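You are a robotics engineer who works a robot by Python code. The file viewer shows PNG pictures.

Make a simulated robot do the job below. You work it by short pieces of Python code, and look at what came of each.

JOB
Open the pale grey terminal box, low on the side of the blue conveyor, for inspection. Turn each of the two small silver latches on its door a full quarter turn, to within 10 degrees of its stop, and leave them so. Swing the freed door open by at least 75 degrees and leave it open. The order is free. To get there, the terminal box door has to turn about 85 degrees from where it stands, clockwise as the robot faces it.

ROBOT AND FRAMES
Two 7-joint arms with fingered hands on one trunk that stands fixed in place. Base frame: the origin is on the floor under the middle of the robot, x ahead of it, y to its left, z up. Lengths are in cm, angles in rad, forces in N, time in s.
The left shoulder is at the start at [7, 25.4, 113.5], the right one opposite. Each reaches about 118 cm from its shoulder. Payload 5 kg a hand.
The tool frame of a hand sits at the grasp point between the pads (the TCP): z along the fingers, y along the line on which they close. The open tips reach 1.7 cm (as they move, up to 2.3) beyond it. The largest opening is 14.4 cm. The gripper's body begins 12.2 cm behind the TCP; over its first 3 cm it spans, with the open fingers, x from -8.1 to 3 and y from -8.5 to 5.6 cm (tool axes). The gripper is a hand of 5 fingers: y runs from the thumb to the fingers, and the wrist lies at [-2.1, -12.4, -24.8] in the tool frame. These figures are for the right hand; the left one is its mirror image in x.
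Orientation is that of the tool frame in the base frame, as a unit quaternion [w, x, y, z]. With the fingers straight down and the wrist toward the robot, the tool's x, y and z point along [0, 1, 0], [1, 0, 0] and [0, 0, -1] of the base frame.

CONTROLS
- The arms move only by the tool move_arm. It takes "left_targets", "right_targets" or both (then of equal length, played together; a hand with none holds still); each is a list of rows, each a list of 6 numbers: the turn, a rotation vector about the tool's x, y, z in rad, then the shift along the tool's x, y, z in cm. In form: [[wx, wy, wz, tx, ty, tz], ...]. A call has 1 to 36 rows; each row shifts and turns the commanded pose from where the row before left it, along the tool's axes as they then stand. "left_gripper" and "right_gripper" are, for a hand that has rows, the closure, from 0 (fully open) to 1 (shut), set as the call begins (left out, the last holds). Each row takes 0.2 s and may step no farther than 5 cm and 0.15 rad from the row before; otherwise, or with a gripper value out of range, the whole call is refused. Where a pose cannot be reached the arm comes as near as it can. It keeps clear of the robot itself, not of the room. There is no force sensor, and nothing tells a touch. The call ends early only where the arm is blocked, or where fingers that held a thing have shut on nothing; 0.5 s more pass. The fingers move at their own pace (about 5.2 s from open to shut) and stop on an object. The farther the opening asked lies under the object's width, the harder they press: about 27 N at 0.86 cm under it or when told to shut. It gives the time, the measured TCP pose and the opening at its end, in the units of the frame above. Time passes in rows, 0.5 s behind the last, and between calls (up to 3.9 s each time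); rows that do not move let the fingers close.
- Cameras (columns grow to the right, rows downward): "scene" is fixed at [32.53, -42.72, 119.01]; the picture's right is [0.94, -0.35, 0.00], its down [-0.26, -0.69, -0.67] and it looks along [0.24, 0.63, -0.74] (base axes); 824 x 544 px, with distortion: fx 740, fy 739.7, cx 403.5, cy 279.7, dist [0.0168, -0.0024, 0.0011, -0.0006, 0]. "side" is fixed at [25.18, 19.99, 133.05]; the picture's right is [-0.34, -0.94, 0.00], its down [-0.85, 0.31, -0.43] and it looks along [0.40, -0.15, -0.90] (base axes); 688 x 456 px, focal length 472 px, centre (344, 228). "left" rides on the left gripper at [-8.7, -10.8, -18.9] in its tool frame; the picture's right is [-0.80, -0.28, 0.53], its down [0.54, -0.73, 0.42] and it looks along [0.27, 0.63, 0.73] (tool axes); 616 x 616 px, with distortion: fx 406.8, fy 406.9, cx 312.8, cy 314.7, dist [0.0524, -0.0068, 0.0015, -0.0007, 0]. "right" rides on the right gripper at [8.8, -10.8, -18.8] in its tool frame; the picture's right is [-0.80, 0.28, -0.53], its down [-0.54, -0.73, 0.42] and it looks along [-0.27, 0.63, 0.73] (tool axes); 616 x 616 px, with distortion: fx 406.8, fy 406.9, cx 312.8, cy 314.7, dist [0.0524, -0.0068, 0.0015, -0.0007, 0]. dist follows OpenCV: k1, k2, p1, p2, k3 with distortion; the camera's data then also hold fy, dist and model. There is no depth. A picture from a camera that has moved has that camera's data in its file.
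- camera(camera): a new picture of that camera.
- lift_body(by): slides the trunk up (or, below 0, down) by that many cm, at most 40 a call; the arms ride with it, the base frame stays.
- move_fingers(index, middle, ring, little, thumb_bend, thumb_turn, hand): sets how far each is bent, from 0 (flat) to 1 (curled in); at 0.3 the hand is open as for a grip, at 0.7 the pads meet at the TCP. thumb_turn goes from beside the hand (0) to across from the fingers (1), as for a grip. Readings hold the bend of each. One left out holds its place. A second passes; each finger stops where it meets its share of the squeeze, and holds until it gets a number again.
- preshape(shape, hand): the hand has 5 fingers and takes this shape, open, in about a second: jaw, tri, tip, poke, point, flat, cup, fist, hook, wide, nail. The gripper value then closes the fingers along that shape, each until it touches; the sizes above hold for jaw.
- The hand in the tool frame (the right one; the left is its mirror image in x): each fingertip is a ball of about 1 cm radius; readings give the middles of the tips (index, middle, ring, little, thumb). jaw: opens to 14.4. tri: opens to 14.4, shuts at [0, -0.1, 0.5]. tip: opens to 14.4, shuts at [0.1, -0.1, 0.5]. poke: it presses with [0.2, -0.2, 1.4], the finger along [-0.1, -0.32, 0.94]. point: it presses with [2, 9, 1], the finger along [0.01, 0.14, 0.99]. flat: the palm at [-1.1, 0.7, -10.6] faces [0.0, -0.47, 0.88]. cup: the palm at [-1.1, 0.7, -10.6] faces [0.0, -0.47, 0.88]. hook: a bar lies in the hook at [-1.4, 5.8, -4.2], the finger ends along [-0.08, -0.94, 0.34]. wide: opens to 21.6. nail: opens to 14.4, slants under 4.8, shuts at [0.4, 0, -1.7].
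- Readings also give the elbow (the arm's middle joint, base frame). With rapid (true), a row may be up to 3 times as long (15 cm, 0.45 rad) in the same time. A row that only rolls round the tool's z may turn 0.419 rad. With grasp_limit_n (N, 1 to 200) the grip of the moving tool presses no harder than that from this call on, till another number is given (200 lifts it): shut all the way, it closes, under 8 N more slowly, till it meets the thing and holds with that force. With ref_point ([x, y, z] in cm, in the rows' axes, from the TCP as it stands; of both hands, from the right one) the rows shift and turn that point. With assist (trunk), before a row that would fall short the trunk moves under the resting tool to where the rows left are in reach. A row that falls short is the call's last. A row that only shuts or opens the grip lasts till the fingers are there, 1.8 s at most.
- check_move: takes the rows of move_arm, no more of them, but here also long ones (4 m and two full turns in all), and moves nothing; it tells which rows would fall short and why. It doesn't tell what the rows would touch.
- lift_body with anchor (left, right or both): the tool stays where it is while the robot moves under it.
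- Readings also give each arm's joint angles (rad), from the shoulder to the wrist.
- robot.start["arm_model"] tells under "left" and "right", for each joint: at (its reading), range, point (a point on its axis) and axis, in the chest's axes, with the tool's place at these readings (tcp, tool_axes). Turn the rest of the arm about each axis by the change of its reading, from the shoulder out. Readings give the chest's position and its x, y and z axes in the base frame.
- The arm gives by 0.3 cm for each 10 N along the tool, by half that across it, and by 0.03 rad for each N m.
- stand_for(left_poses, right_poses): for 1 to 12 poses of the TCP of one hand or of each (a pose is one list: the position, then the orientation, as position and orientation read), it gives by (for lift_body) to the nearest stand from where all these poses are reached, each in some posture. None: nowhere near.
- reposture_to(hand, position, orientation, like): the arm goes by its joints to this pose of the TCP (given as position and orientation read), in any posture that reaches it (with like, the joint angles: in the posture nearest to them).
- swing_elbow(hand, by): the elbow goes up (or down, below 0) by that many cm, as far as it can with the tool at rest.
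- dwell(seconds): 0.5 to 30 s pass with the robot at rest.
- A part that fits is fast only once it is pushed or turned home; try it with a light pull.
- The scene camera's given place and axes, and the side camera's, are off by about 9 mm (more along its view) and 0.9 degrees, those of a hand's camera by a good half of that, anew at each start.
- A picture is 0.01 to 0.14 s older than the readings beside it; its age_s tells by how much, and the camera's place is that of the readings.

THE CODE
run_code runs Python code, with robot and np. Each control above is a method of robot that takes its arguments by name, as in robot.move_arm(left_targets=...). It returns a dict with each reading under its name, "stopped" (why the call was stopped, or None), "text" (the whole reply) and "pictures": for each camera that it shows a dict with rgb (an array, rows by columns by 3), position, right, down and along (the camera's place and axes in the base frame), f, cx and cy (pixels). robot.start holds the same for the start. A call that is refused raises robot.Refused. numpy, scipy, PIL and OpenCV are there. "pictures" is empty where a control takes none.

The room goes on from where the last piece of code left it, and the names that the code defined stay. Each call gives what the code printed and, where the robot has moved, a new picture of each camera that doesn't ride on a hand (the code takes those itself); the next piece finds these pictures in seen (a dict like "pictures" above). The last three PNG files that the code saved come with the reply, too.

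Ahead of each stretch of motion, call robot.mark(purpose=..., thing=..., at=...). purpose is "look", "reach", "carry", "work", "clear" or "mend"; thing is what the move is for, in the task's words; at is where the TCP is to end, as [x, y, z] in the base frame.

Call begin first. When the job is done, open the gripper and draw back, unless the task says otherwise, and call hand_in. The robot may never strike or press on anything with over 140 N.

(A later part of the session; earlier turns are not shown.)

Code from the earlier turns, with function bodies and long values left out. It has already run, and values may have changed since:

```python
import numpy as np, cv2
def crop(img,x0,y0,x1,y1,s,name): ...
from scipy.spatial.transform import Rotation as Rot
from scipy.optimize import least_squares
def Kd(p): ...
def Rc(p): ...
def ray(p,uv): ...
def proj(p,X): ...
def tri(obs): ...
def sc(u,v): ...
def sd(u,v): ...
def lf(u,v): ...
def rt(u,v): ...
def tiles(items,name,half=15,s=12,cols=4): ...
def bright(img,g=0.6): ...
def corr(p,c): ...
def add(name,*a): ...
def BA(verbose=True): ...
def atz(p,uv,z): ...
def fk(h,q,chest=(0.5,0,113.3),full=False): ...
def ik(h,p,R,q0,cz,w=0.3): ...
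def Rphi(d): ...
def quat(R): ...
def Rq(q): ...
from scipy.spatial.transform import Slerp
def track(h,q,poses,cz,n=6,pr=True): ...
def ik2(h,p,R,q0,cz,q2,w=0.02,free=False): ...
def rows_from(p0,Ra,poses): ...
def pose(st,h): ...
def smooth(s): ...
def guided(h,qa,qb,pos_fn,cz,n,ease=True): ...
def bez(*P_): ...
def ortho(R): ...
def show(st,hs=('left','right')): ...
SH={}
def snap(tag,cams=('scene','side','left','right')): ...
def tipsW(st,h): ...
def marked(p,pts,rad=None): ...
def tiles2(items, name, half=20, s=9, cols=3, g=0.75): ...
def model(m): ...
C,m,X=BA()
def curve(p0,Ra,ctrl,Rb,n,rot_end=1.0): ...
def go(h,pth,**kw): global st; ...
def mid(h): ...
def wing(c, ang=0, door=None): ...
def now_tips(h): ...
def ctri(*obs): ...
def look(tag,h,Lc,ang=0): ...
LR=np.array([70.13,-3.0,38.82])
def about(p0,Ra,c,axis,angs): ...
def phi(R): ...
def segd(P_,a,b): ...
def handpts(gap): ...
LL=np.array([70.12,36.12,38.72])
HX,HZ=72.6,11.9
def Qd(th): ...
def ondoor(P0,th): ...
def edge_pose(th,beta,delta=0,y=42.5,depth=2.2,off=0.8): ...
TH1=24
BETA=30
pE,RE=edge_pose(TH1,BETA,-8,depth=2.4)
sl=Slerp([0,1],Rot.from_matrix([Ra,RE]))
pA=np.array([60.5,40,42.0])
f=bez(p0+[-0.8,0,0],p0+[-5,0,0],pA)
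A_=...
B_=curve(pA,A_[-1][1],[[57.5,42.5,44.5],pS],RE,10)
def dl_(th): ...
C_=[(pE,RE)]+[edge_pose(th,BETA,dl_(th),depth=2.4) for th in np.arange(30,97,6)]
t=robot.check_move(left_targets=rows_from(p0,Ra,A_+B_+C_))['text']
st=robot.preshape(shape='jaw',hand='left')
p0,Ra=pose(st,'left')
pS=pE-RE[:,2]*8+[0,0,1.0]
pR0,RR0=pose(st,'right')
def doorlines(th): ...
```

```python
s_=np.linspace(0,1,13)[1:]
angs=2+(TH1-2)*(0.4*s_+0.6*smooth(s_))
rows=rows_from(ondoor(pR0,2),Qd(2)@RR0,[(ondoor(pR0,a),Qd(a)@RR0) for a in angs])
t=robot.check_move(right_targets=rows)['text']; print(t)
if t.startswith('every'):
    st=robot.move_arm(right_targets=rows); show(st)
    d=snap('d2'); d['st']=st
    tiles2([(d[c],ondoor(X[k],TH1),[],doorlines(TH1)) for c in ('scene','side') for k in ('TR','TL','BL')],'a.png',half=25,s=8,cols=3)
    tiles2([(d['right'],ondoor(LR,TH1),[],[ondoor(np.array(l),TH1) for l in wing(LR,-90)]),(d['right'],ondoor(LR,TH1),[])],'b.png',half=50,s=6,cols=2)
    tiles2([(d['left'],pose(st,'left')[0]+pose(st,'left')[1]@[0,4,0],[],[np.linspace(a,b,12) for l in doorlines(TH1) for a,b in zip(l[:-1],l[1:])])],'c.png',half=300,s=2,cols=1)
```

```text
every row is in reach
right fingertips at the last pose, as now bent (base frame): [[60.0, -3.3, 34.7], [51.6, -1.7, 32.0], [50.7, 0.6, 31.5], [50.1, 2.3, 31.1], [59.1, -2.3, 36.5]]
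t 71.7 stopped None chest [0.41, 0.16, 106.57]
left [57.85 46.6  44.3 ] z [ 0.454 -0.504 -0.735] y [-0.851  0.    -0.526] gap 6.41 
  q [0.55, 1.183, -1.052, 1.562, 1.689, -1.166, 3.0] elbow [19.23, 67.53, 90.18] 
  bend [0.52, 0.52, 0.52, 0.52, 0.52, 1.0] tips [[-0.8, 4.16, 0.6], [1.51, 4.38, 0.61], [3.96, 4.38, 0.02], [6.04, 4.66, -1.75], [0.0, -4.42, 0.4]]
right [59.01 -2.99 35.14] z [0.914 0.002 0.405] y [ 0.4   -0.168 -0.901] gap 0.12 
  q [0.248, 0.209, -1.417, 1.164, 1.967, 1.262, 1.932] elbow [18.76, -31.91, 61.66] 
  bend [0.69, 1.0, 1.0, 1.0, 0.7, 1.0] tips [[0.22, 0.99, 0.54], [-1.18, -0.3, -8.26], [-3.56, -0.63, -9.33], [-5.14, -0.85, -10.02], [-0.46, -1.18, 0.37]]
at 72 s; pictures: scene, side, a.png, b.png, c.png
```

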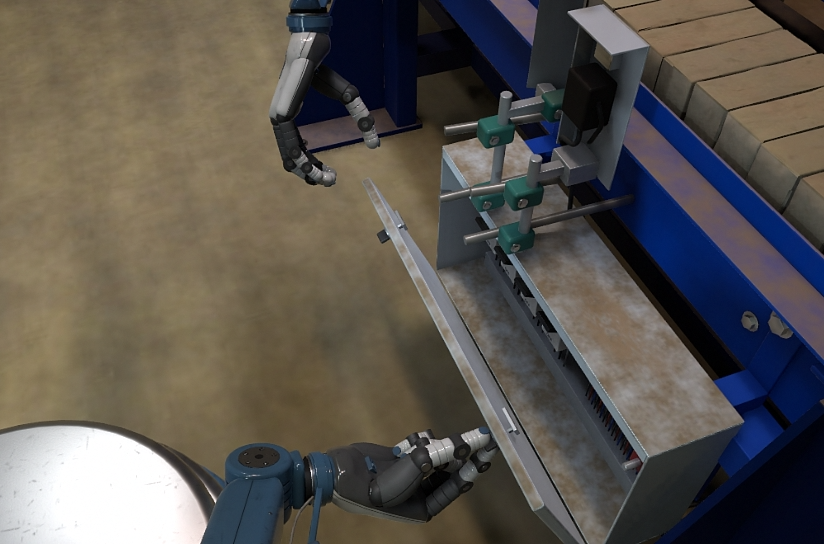

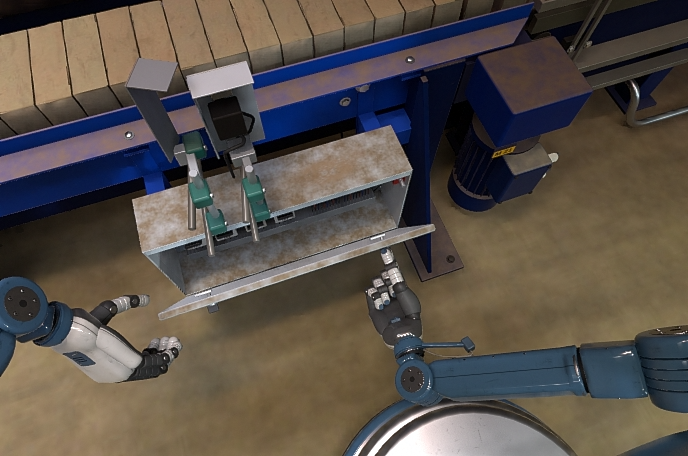

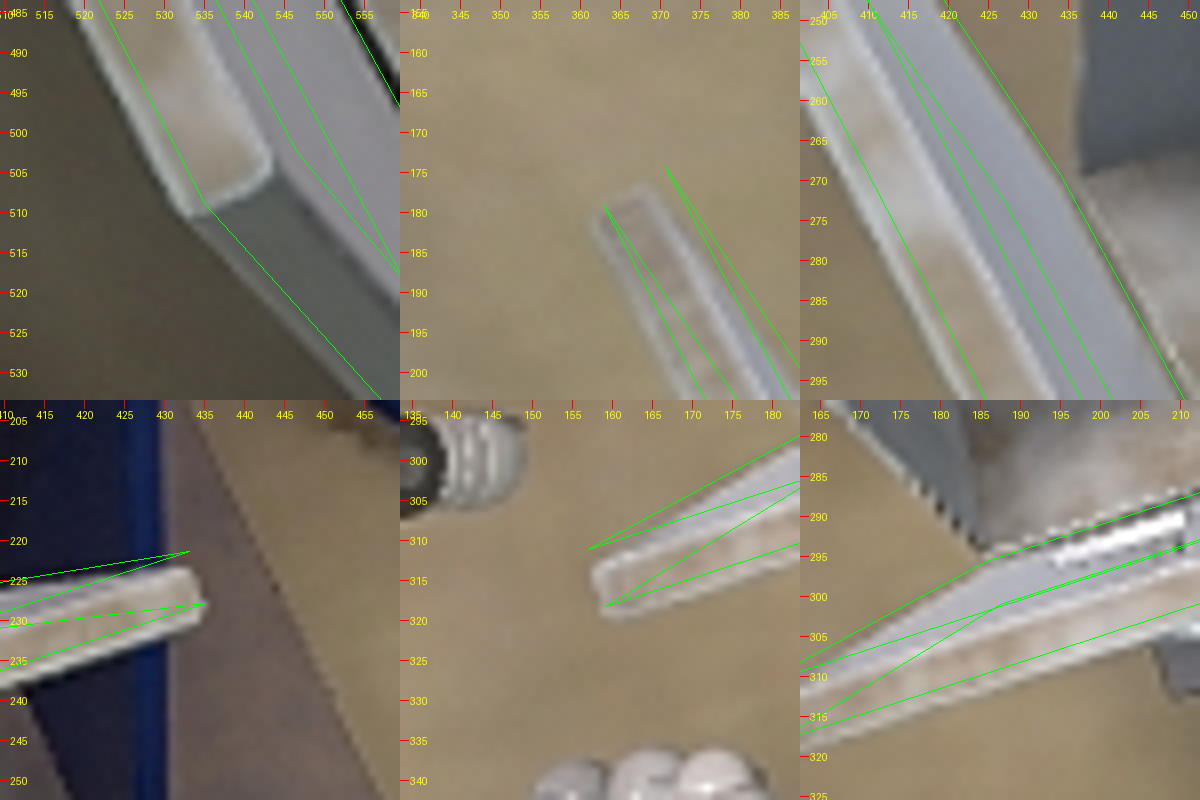

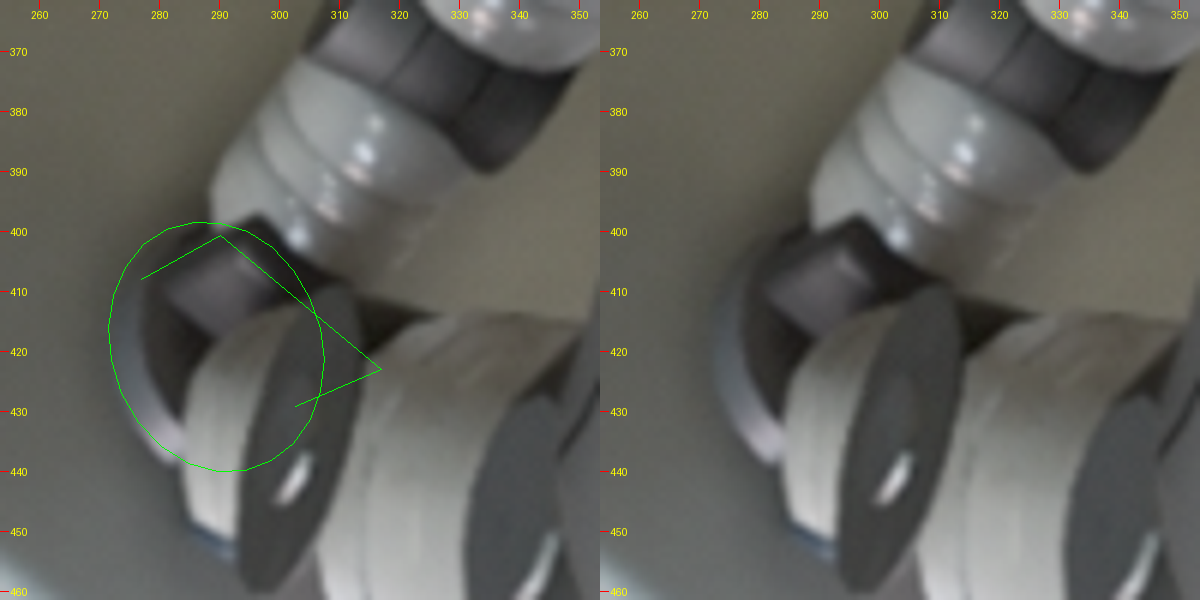

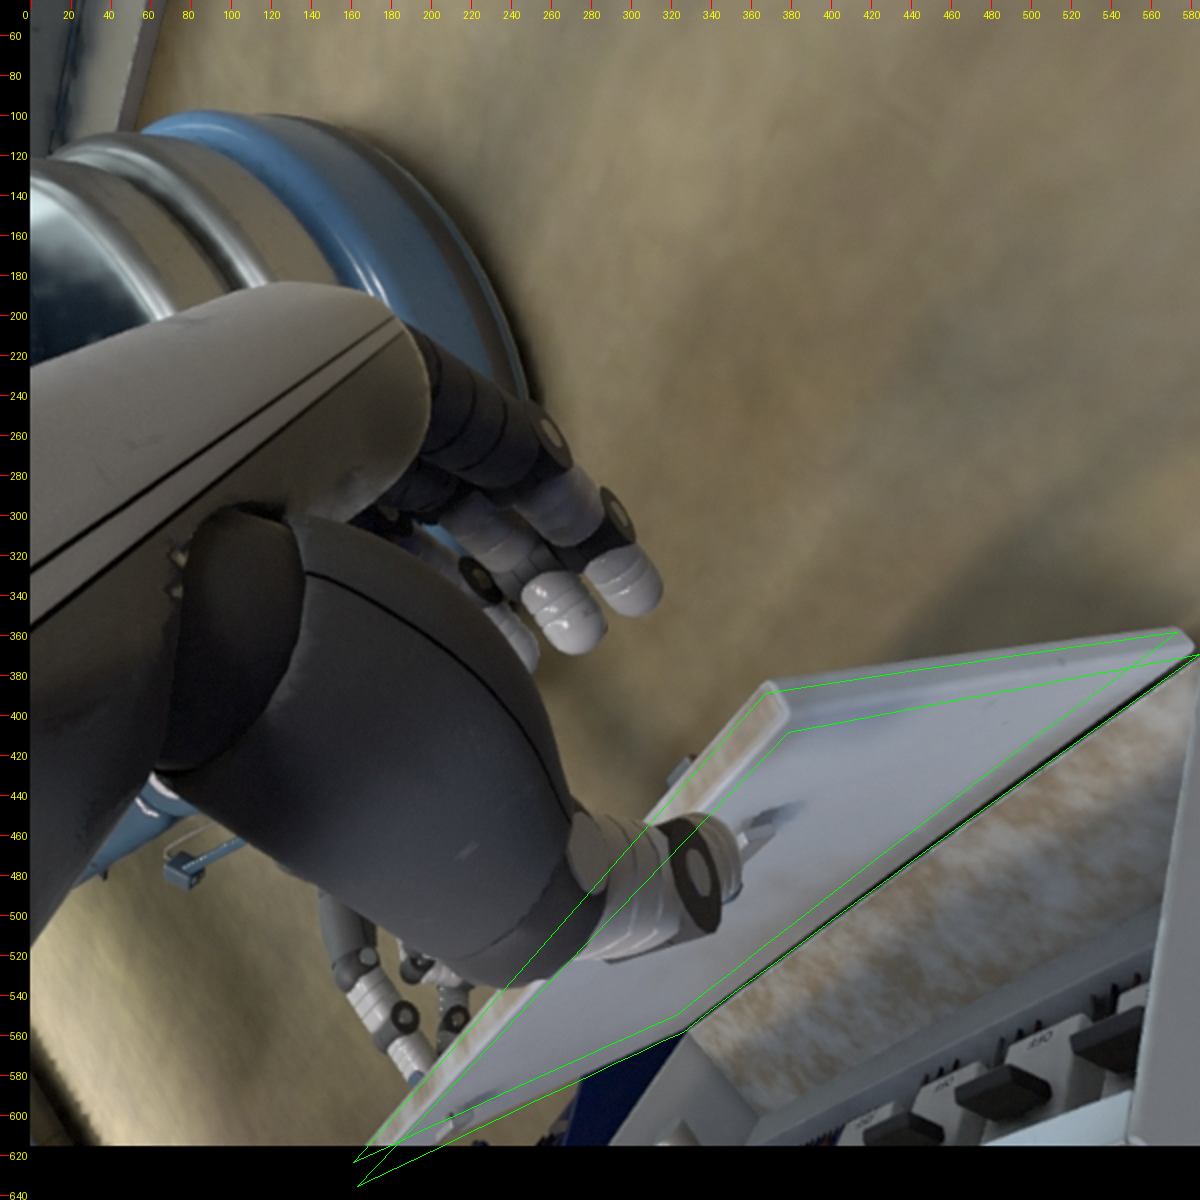

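```python
tl=ctri((d['scene'],361.3,180),(d['side'],159.2,319.8),(d['left'],368,382.5)); tr=ctri((d['scene'],533,510.8),(d['side'],435.3,229.6))
print(ondoor(X['TL'],24.5),ondoor(X['TR'],24.5))
cam=ondoor(np.array([[74.2,36.1,38.75],[74.2,40.1,38.75]]),24.5)
tiles2([(d[c],cam.mean(0),[],[cam]) for c in ('scene','side')]+[(d['scene'],ondoor([74.2,-1,38.75],24.5),[]),(d['side'],ondoor([74.2,-1,38.75],24.5),[])],'a.png',half=25,s=10,cols=2)
tiles2([(d['left'],cam.mean(0),[],[cam]),(d['left'],X['BL'],[(X['BL'],0.1)])],'b.png',half=45,s=7,cols=2,g=0.55)
p0,Ra=pose(st,'left')
for beta in (30,35):
    pE,RE=edge_pose(24.5,beta,-6,y=43.4,depth=2.3,off=0.6)
    C_=curve(p0,Ra,[pE],RE,6)+[edge_pose(th,beta,-6+(th-24.5)/65.5*14,y=43.4,depth=2.3,off=0.6) for th in np.arange(28,101,4)]
    print(robot.check_move(left_targets=rows_from(p0,Ra,C_))['text'])
```

```text
[59.67 46.21 38.91] [array([-0. ,  0.1]), array([-0.1,  0.2]), array([0.1, 0.6])]
[ 59.67 -14.43  38.85] [array([-0.2,  0. ]), array([-0. , -0.1])]
[59.6730813  46.02837428 39.09252948] [ 59.64763084 -14.44783899  39.08093103]
left hand would fall short: row 25 (row 25: the arm is stretched; short by 1.7 cm and 0.052 rad; the last pose is in reach with the trunk moved by -10.0 cm; with assist the robot looks for a place from which the rows are in reach)
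left fingertips at the last pose, as now bent (base frame): [[46.3, 43.8, 2.8], [45.1, 41.8, 2.7], [43.4, 40.0, 2.7], [40.9, 39.1, 2.4], [45.7, 43.2, 11.4]]
left hand would fall short: row 24, 25 (row 24: the arm is stretched; short by 0.5 cm and 0.017 rad; the last pose is in reach with the trunk moved by -15.0 cm; with assist the robot looks for a place from which the rows are in reach)
left fingertips at the last pose, as now bent (base frame): [[46.4, 43.7, 2.8], [45.1, 41.8, 2.7], [43.2, 40.1, 2.7], [40.6, 39.4, 2.3], [45.7, 43.1, 11.4]]
at 72 s; pictures: scene, side, a.png, b.png
```

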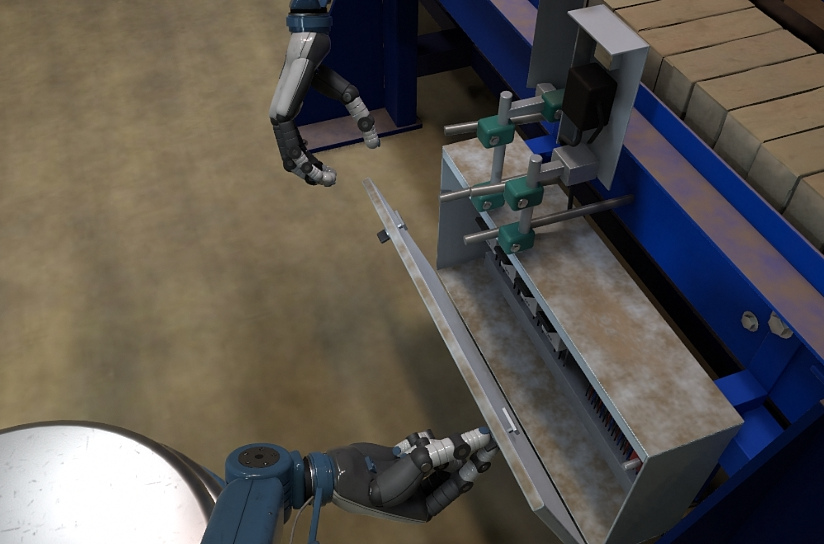

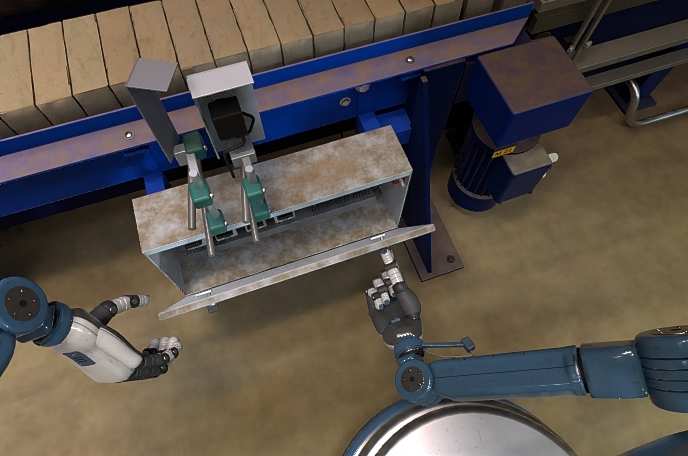

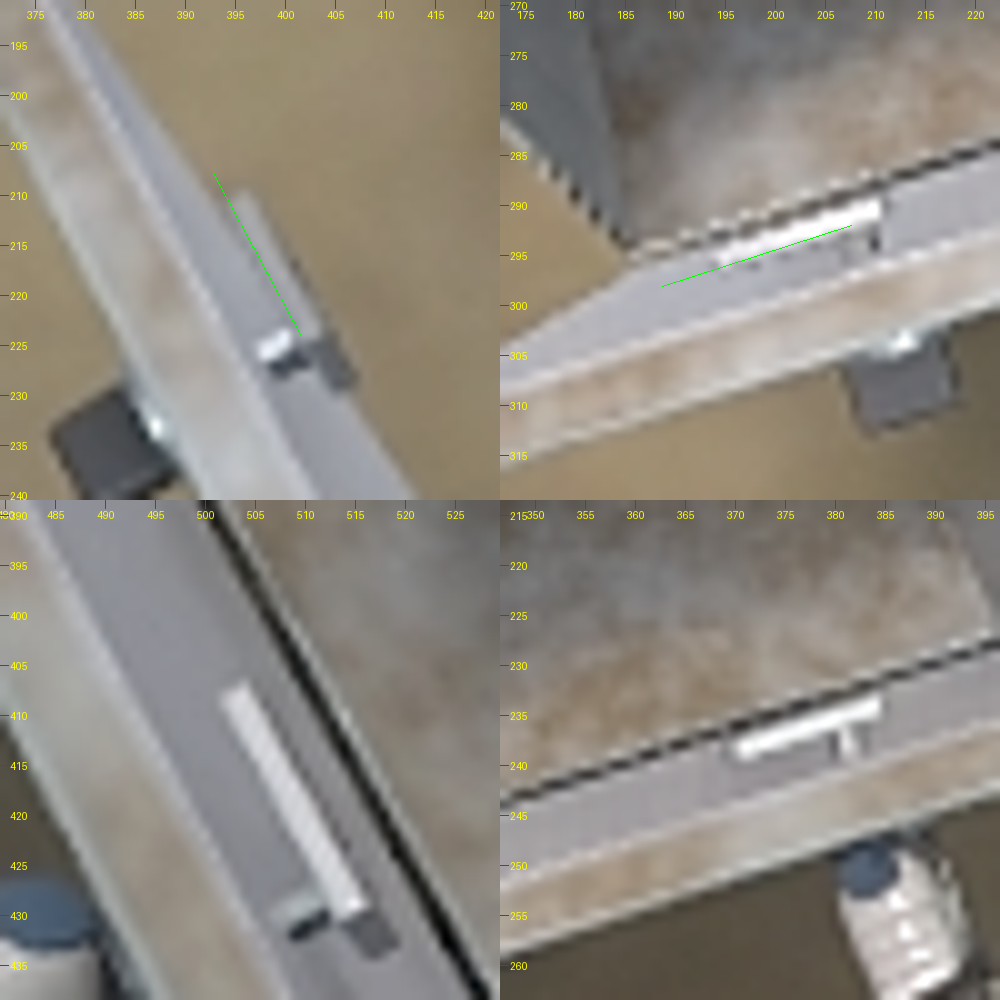

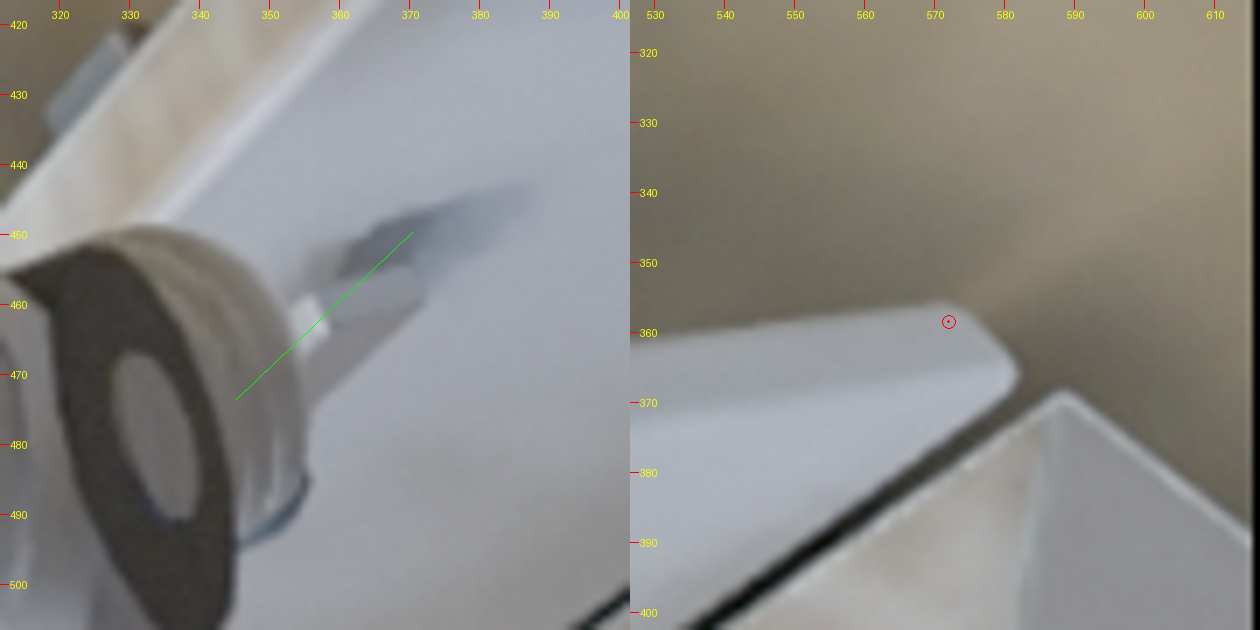

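```python
HX,HZ=73.15,11.8
thn=least_squares(lambda a:(ondoor(X['TL'],a[0])-tl)[[0,2]],[24.]); TH=float(thn.x[0]); print(TH,thn.fun)
def EP(th): return edge_pose(th,30,-6+(th-TH)/(90-TH)*14,y=43.4,depth=2.3,off=0.6)
pE,RE=EP(TH); p0,Ra=pose(st,'left')
robot.mark(purpose='reach',thing='terminal box door',at=list(map(float,pE)))
go('left',curve(p0,Ra,[pE],RE,7),left_gripper=0.72)
d=snap('d3'); d['st']=st
T=tipsW(st,'left'); print(ondoor(T,-TH).round(1))
tiles2([(d[c],pE,[(t,1) for t in T],doorlines(TH)[:1]) for c in ('scene','side')],'a.png',half=45,s=6,cols=2)
tiles2([(d['left'],pE,[])],'b.png',half=150,s=3,cols=1)
```

```text
24.469613641562752 [ 0.02533077 -0.05095062]
t 73.5 stopped None chest [0.45, 0.15, 106.57]
left [61.22 43.35 36.98] z [ 0.442 -0.497 -0.746] y [-0.86 -0.   -0.51] gap 4.24 
  q [0.569, 0.998, -1.075, 1.363, 1.623, -1.168, 2.974] elbow [23.76, 63.2, 83.79] 
  bend [0.59, 0.59, 0.59, 0.59, 0.58, 1.0] tips [[-0.76, 2.97, 0.54], [1.53, 2.98, 0.57], [3.92, 3.11, 0.1], [5.97, 3.38, -1.73], [-0.06, -3.04, 0.41]]
["left joints allow a turn about the tool's z of: [2.443, -0.873]"]
[[69.9 43.7 38.5]
 [69.7 41.7 39.6]
 [69.4 39.9 41.2]
 [68.9 39.  43.7]
 [75.8 43.2 39.6]]
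at 74 s; pictures: scene, side, a.png, b.png
```

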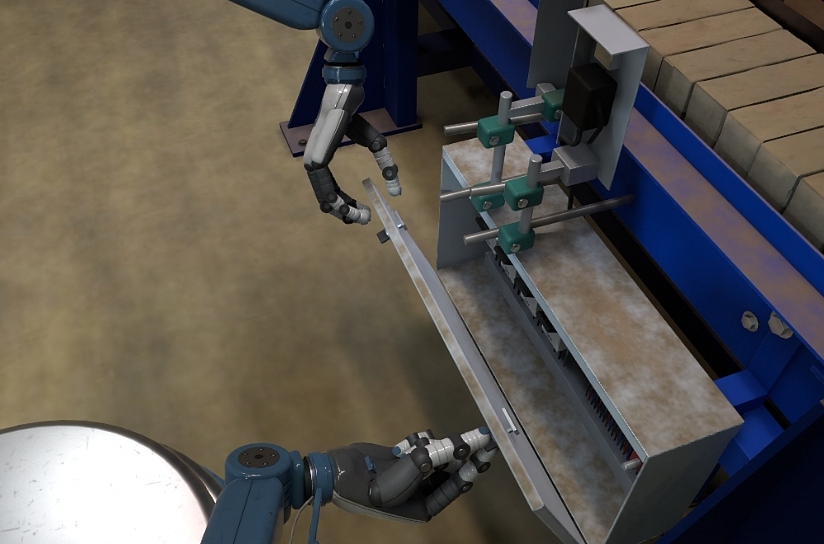

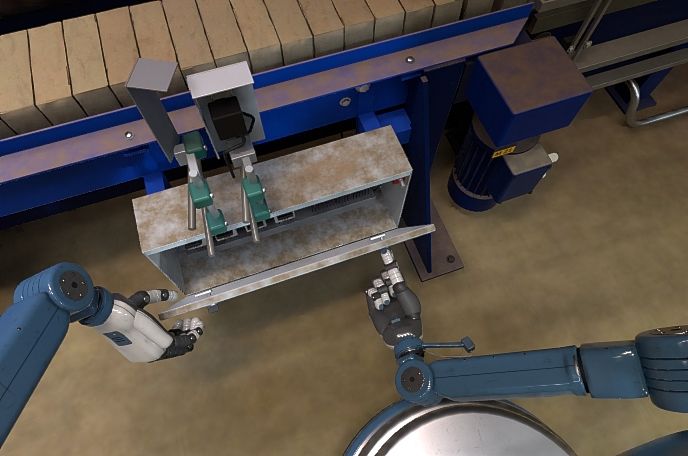

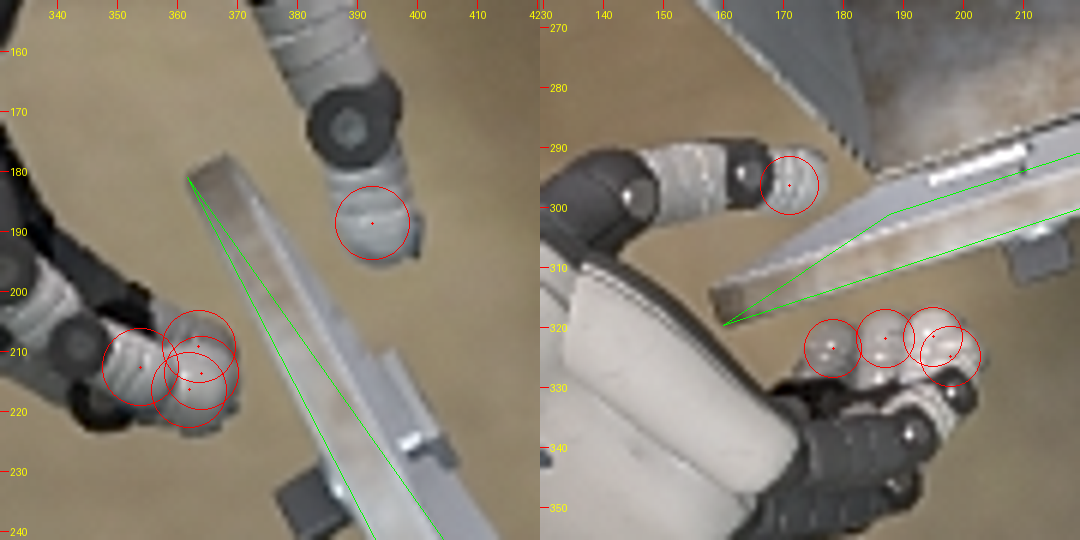

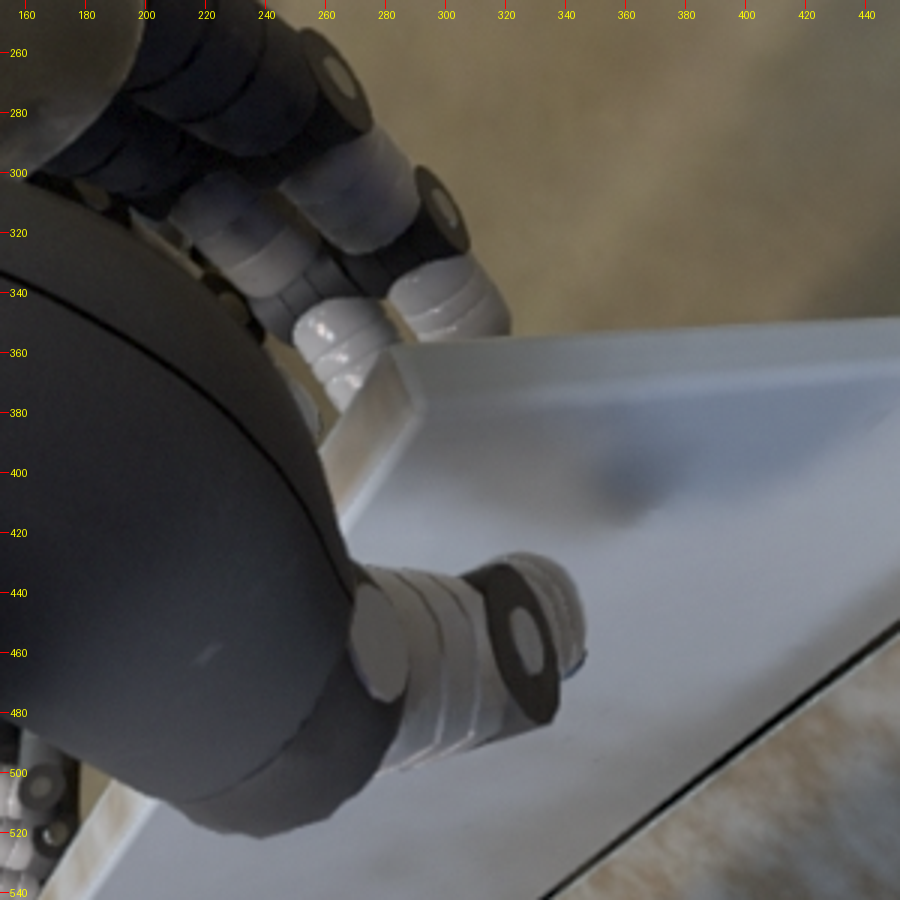

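```python
p0,Ra=pose(st,'left')
go('left',[(p0,Ra)]*5,left_gripper=1.0,grasp_limit_n=22)
d=snap('d4'); d['st']=st
T=tipsW(st,'left'); print(ondoor(T,-TH).round(1)); print(ondoor(now_tips('left'),-TH).round(1))
tiles2([(d[c],pE,[]) for c in ('scene','side')],'a.png',half=45,s=6,cols=2)
tiles2([(d['left'],pE,[])],'b.png',half=150,s=3,cols=1)
p0,Ra=pose(st,'right'); n_=Qd(TH)@[-1,0,0]
pOut=np.array([49,-18,50.]); ROut=Rot.from_rotvec([0,np.radians(5),0]).as_matrix()@Rphi(0)
p1=p0+0.9*n_
OUT=[(p0,Ra),(p0,Ra),(p0+0.1*n_,Ra),(p0+0.4*n_,Ra),(p1,Ra)]+curve(p1,Ra,[p1+5*n_+[0,-2,0.5],[49,-10,37],pOut],ROut,13,rot_end=0.6)
print(robot.check_move(right_targets=rows_from(p0,Ra,OUT))['text'])
HP=np.array([[0,3.2,.6],[0,-3.2,.45],[0,-4.8,-2.7],[0,-6,-6]])
for p,R in OUT[3:]: print(ondoor(p+HP@R.T,-TH).round(1).tolist())
```

```text
t 76.3 stopped None chest [0.45, 0.16, 106.57]
left [61.24 43.33 36.94] z [ 0.441 -0.496 -0.748] y [-0.86   0.006 -0.511] gap 1.43 
  q [0.571, 0.997, -1.077, 1.361, 1.62, -1.171, 2.972] elbow [23.76, 63.2, 83.79] 
  bend [0.66, 0.67, 0.68, 0.69, 0.67, 1.0] tips [[-0.82, 1.68, 0.51], [1.59, 1.55, 0.37], [3.92, 1.36, -0.04], [5.98, 1.54, -1.75], [-0.03, -1.5, 0.29]]
["left joints allow a turn about the tool's z of: [2.443, -0.873]"]
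[[71.1 43.8 38.6]
 [71.1 41.8 39.9]
 [71.1 40.  41.4]
 [70.7 39.  43.9]
 [74.2 43.2 39.5]]
[[71.2 43.7 38.5]
 [71.1 41.7 39.8]
 [71.1 39.9 41.3]
 [70.7 38.9 43.8]
 [74.2 43.1 39.4]]
every row is in reach
right fingertips at the last pose, as now bent (base frame): [[49.4, -18.1, 49.1], [40.8, -16.6, 51.1], [39.8, -14.3, 51.5], [39.2, -12.6, 51.8], [49.5, -17.5, 51.3]]
[[70.1, -3.5, 35.7], [70.0, -2.5, 42.0], [66.9, -2.2, 43.7], [63.6, -2.0, 44.9]]
[[69.6, -3.5, 35.7], [69.5, -2.5, 42.0], [66.4, -2.2, 43.7], [63.1, -2.0, 44.9]]
[[69.0, -3.7, 35.8], [69.1, -2.7, 42.1], [66.0, -2.5, 43.8], [62.8, -2.3, 45.1]]
[[68.1, -4.1, 35.9], [68.5, -3.2, 42.3], [65.5, -2.9, 44.1], [62.3, -2.8, 45.6]]
[[67.0, -4.6, 36.3], [67.8, -3.8, 42.6], [64.9, -3.6, 44.6], [61.8, -3.5, 46.3]]
[[65.8, -5.4, 36.9], [67.1, -4.7, 43.2], [64.3, -4.6, 45.4], [61.4, -4.4, 47.3]]
[[64.7, -6.4, 38.0], [66.4, -5.9, 44.1], [63.9, -5.8, 46.6], [61.1, -5.7, 48.7]]
[[63.8, -7.6, 39.4], [66.0, -7.4, 45.4], [63.7, -7.3, 48.1], [61.1, -7.2, 50.4]]
[[63.1, -9.1, 41.3], [65.9, -9.0, 47.1], [63.8, -9.0, 49.9], [61.4, -9.0, 52.5]]
[[63.0, -10.8, 43.5], [66.0, -10.8, 49.1], [64.0, -10.8, 52.0], [61.8, -10.8, 54.7]]
[[63.3, -12.6, 45.8], [66.3, -12.6, 51.4], [64.4, -12.6, 54.4], [62.1, -12.6, 57.0]]
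[[63.9, -14.3, 48.2], [66.9, -14.3, 53.8], [65.0, -14.3, 56.8], [62.7, -14.3, 59.4]]
[[64.7, -15.9, 50.4], [67.7, -15.9, 56.1], [65.7, -15.9, 59.0], [63.4, -15.9, 61.7]]
[[65.4, -17.2, 52.3], [68.4, -17.2, 57.9], [66.5, -17.2, 60.9], [64.2, -17.2, 63.5]]
[[65.9, -18.0, 53.5], [69.0, -18.0, 59.1], [67.0, -18.0, 62.1], [64.7, -18.0, 64.7]]
at 76 s; pictures: scene, side, a.png, b.png
```

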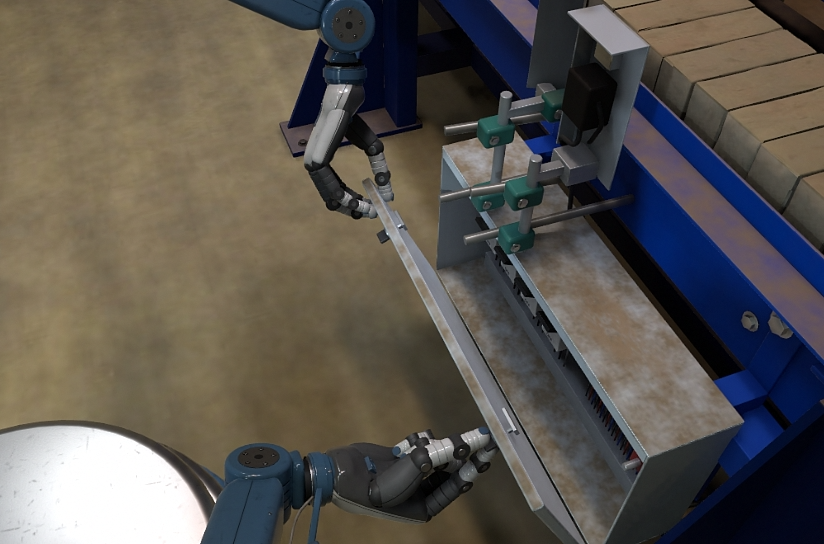

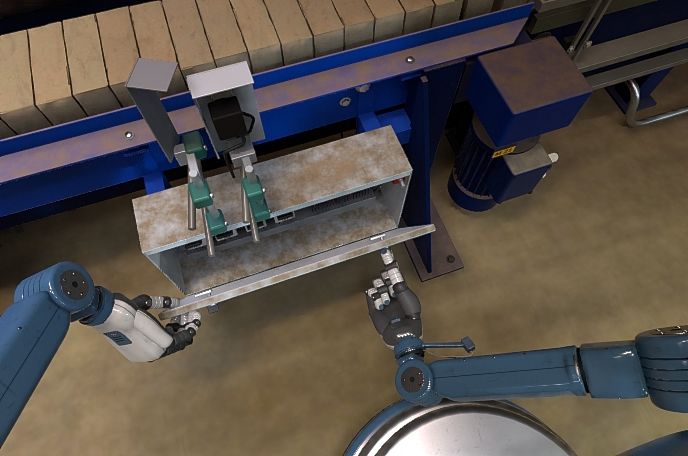

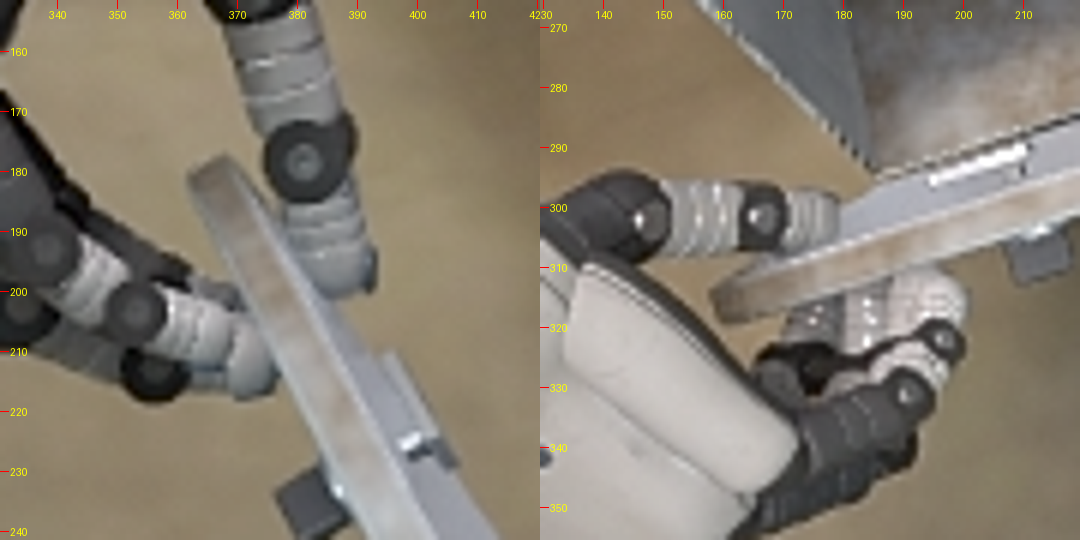

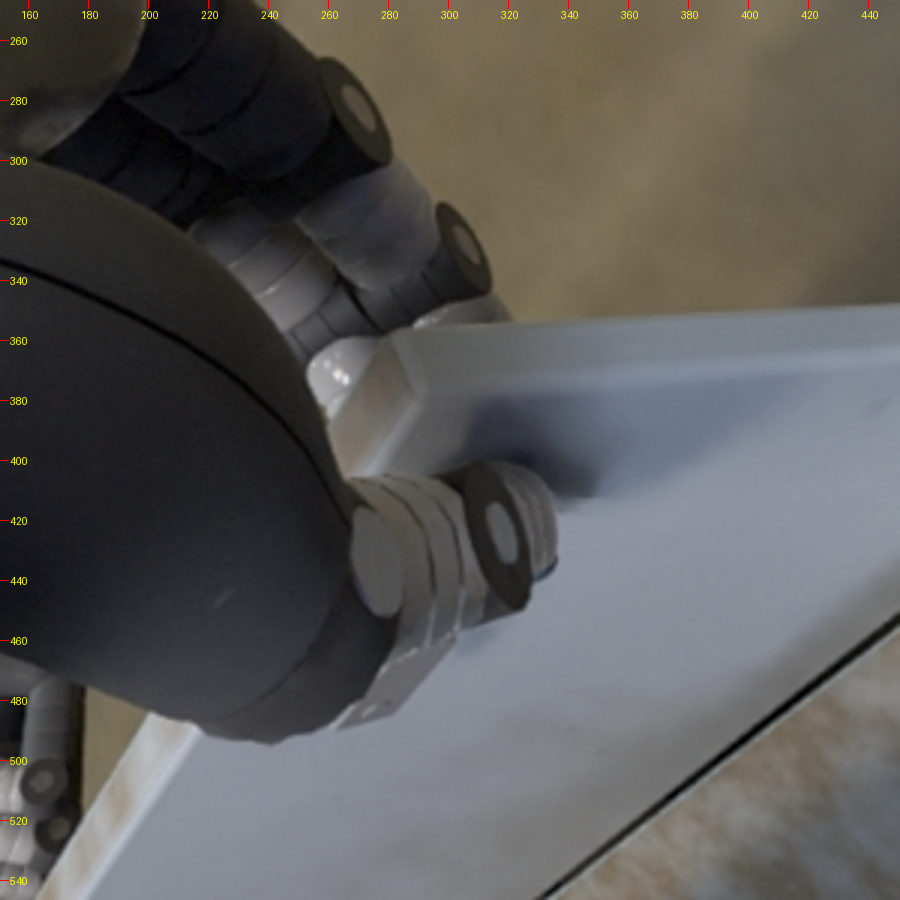

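```python
robot.mark(purpose='clear',thing='right silver latch',at=list(map(float,pOut)))
go('right',OUT,right_gripper=0.0); show(st,['left'])
d=snap('d5'); d['st']=st
def camline(y,th): return [ondoor(np.array([[74.4,y-.5,38.75+s],[74.4,y+3,38.75+s]]),th) for s in (0.6,)]
tiles2([(d[c],ondoor([73,y+1,38.75],TH),[],camline(y,TH)+[ondoor(np.array(wing(np.array([70.13,y,38.78]),-90)[0]),TH)]) for y in (-3,36.1) for c in ('scene','side')],'a.png',half=28,s=9,cols=2)
p0,Ra=pose(st,'left')
def swing(th): return ondoor(p0,th-TH),Qd(th-TH-(th-TH)/(90-TH)*12)@Ra
s_=np.linspace(0,1,25)[1:]
pth=[swing(a) for a in TH+(80-TH)*(0.4*s_+0.6*smooth(s_))]
print(robot.check_move(left_targets=rows_from(p0,Ra,pth+[swing(a) for a in (85,90,95)]))['text'])
```

```text
t 83.5 stopped None chest [0.4, 0.15, 106.68]
right [ 49.12 -17.74  50.09] z [ 0.996 -0.006 -0.086] y [-0.086 -0.002 -0.996] gap 13.14 
  q [0.14, 0.798, -1.262, 2.21, 2.656, 1.316, 1.47] elbow [12.85, -56.69, 72.16] 
  bend [0.31, 0.93, 0.95, 0.96, 0.33, 0.97] tips [[-0.03, 8.18, 0.43], [-1.22, -0.51, -6.7], [-3.5, -1.02, -7.9], [-5.2, -1.14, -8.81], [-0.01, -8.3, 0.25]]
["right joints allow a turn about the tool's z of: [1.222, -1.571]"]
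t 83.5 stopped None chest [0.4, 0.15, 106.68]
left [61.32 43.24 36.82] z [ 0.439 -0.496 -0.749] y [-0.861  0.007 -0.509] gap 1.39 
  q [0.569, 0.995, -1.079, 1.358, 1.62, -1.171, 2.971] elbow [23.41, 62.95, 84.08] 
  bend [0.66, 0.67, 0.68, 0.69, 0.67, 1.0] tips [[-0.82, 1.68, 0.51], [1.59, 1.55, 0.37], [3.92, 1.36, -0.04], [5.98, 1.54, -1.75], [-0.03, -1.5, 0.29]]
every row is in reach
left fingertips at the last pose, as now bent (base frame): [[46.5, 43.6, 7.3], [45.2, 41.5, 7.4], [43.7, 39.7, 7.6], [41.1, 38.8, 7.6], [46.0, 42.9, 10.5]]
at 85 s; pictures: scene, side, a.png
```

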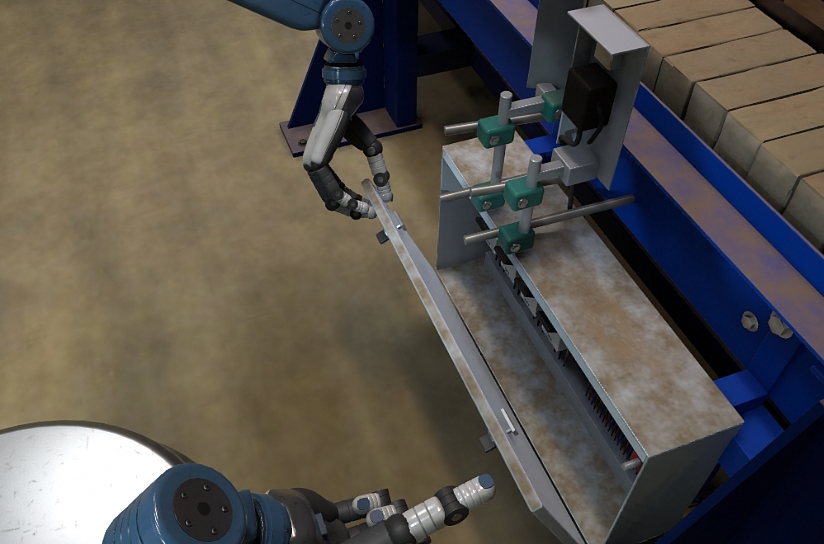

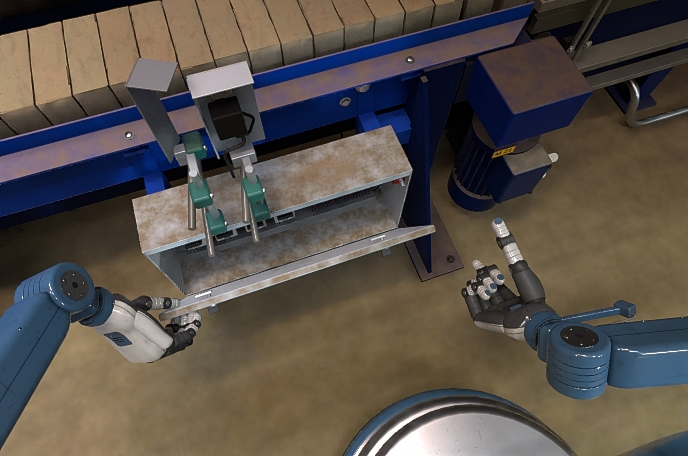

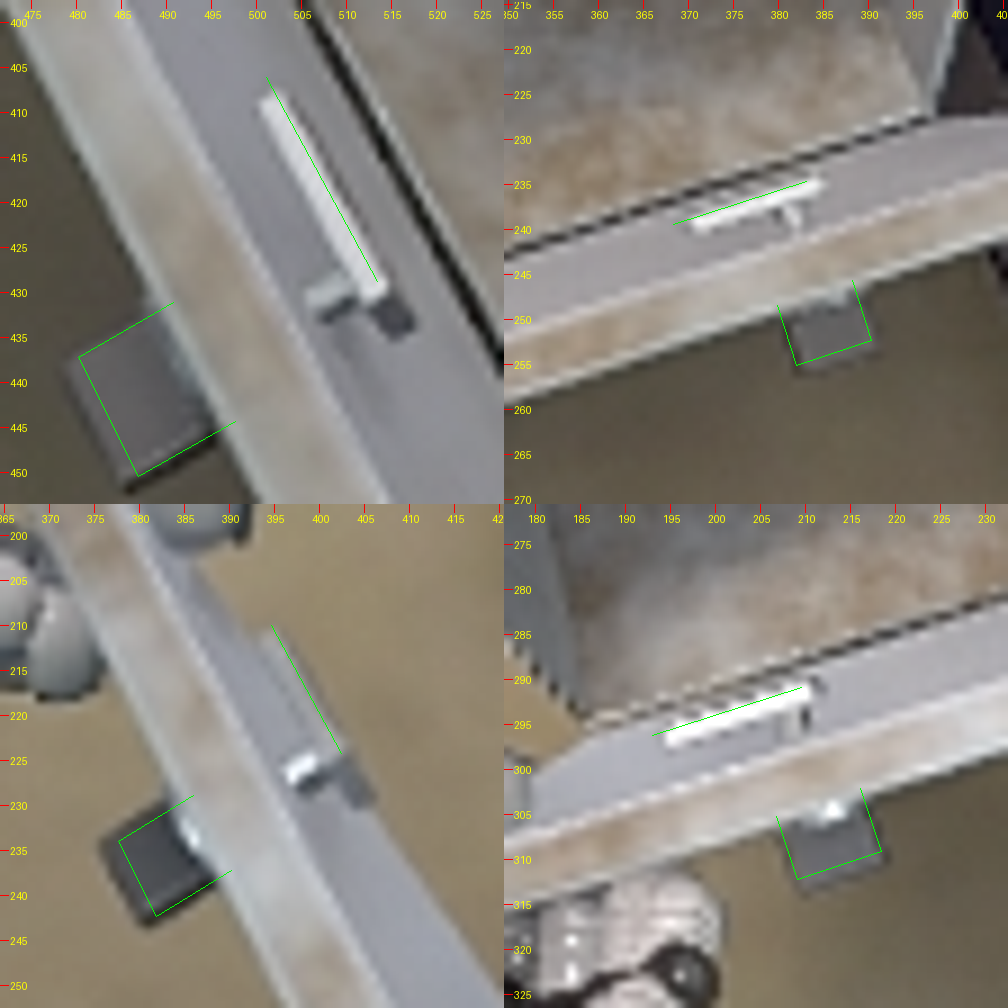

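```python
pL0,RL0=pose(st,'left')
def swing(th): return ondoor(pL0,th-TH),Qd(th-TH-(th-TH)/(90-TH)*12)@RL0
s_=np.linspace(0,1,25)[1:]
pth=[swing(a) for a in TH+(83-TH)*(0.3*s_+0.7*smooth(s_))]
robot.mark(purpose='work',thing='terminal box door',at=list(map(float,pth[-1][0])))
go('left',pth); print(pth[-1][0])
def doorlook(tag,th):
    d=snap(tag); d['st']=st
    print(ondoor(tipsW(st,'left'),-th).round(1))
    tiles2([(d[c],ondoor(X[k],th),[],doorlines(th)) for c in ('scene','side') for k in ('TR','TL','BL')],'a.png',half=25,s=8,cols=3)
    tiles2([(d['left'],pose(st,'left')[0]+pose(st,'left')[1]@[0,4,0],[],[np.linspace(a,b,12) for l in doorlines(th) for a,b in zip(l[:-1],l[1:])])],'c.png',half=300,s=2,cols=1)
    return d
def doorlines(th):
    F=np.array([[72.1,-14.45,42],[72.1,46.1,42],[72.1,46.1,11.69],[72.1,-14.45,11.69],[72.1,-14.45,42]])
    return [ondoor(F+[1.2,0,0],th)]
d=doorlook('d6',83)
```

```text
t 90.0 stopped None chest [0.21, 0.18, 106.66]
left [45.31 43.2  14.55] z [ 0.849 -0.499 -0.174] y [-0.193  0.014 -0.981] gap 1.46 
  q [-0.246, 0.536, -0.288, 0.995, 2.101, -0.475, 1.299] elbow [0.4, 48.48, 66.32] 
  bend [0.67, 0.66, 0.66, 0.69, 0.67, 1.0] tips [[-0.85, 1.62, 0.48], [1.58, 1.86, 0.55], [3.93, 1.8, 0.04], [5.98, 1.54, -1.75], [0.03, -1.44, 0.34]]
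["left joints allow a turn about the tool's z of: [1.396, -0.873]"]
[45.63420524 43.24       14.77158858]
[[70.8 43.7 39. ]
 [70.6 41.6 40.2]
 [70.8 39.8 41.8]
 [71.2 38.9 44.4]
 [73.9 43.  39.4]]
at 91 s; pictures: scene, side, a.png, c.png
```

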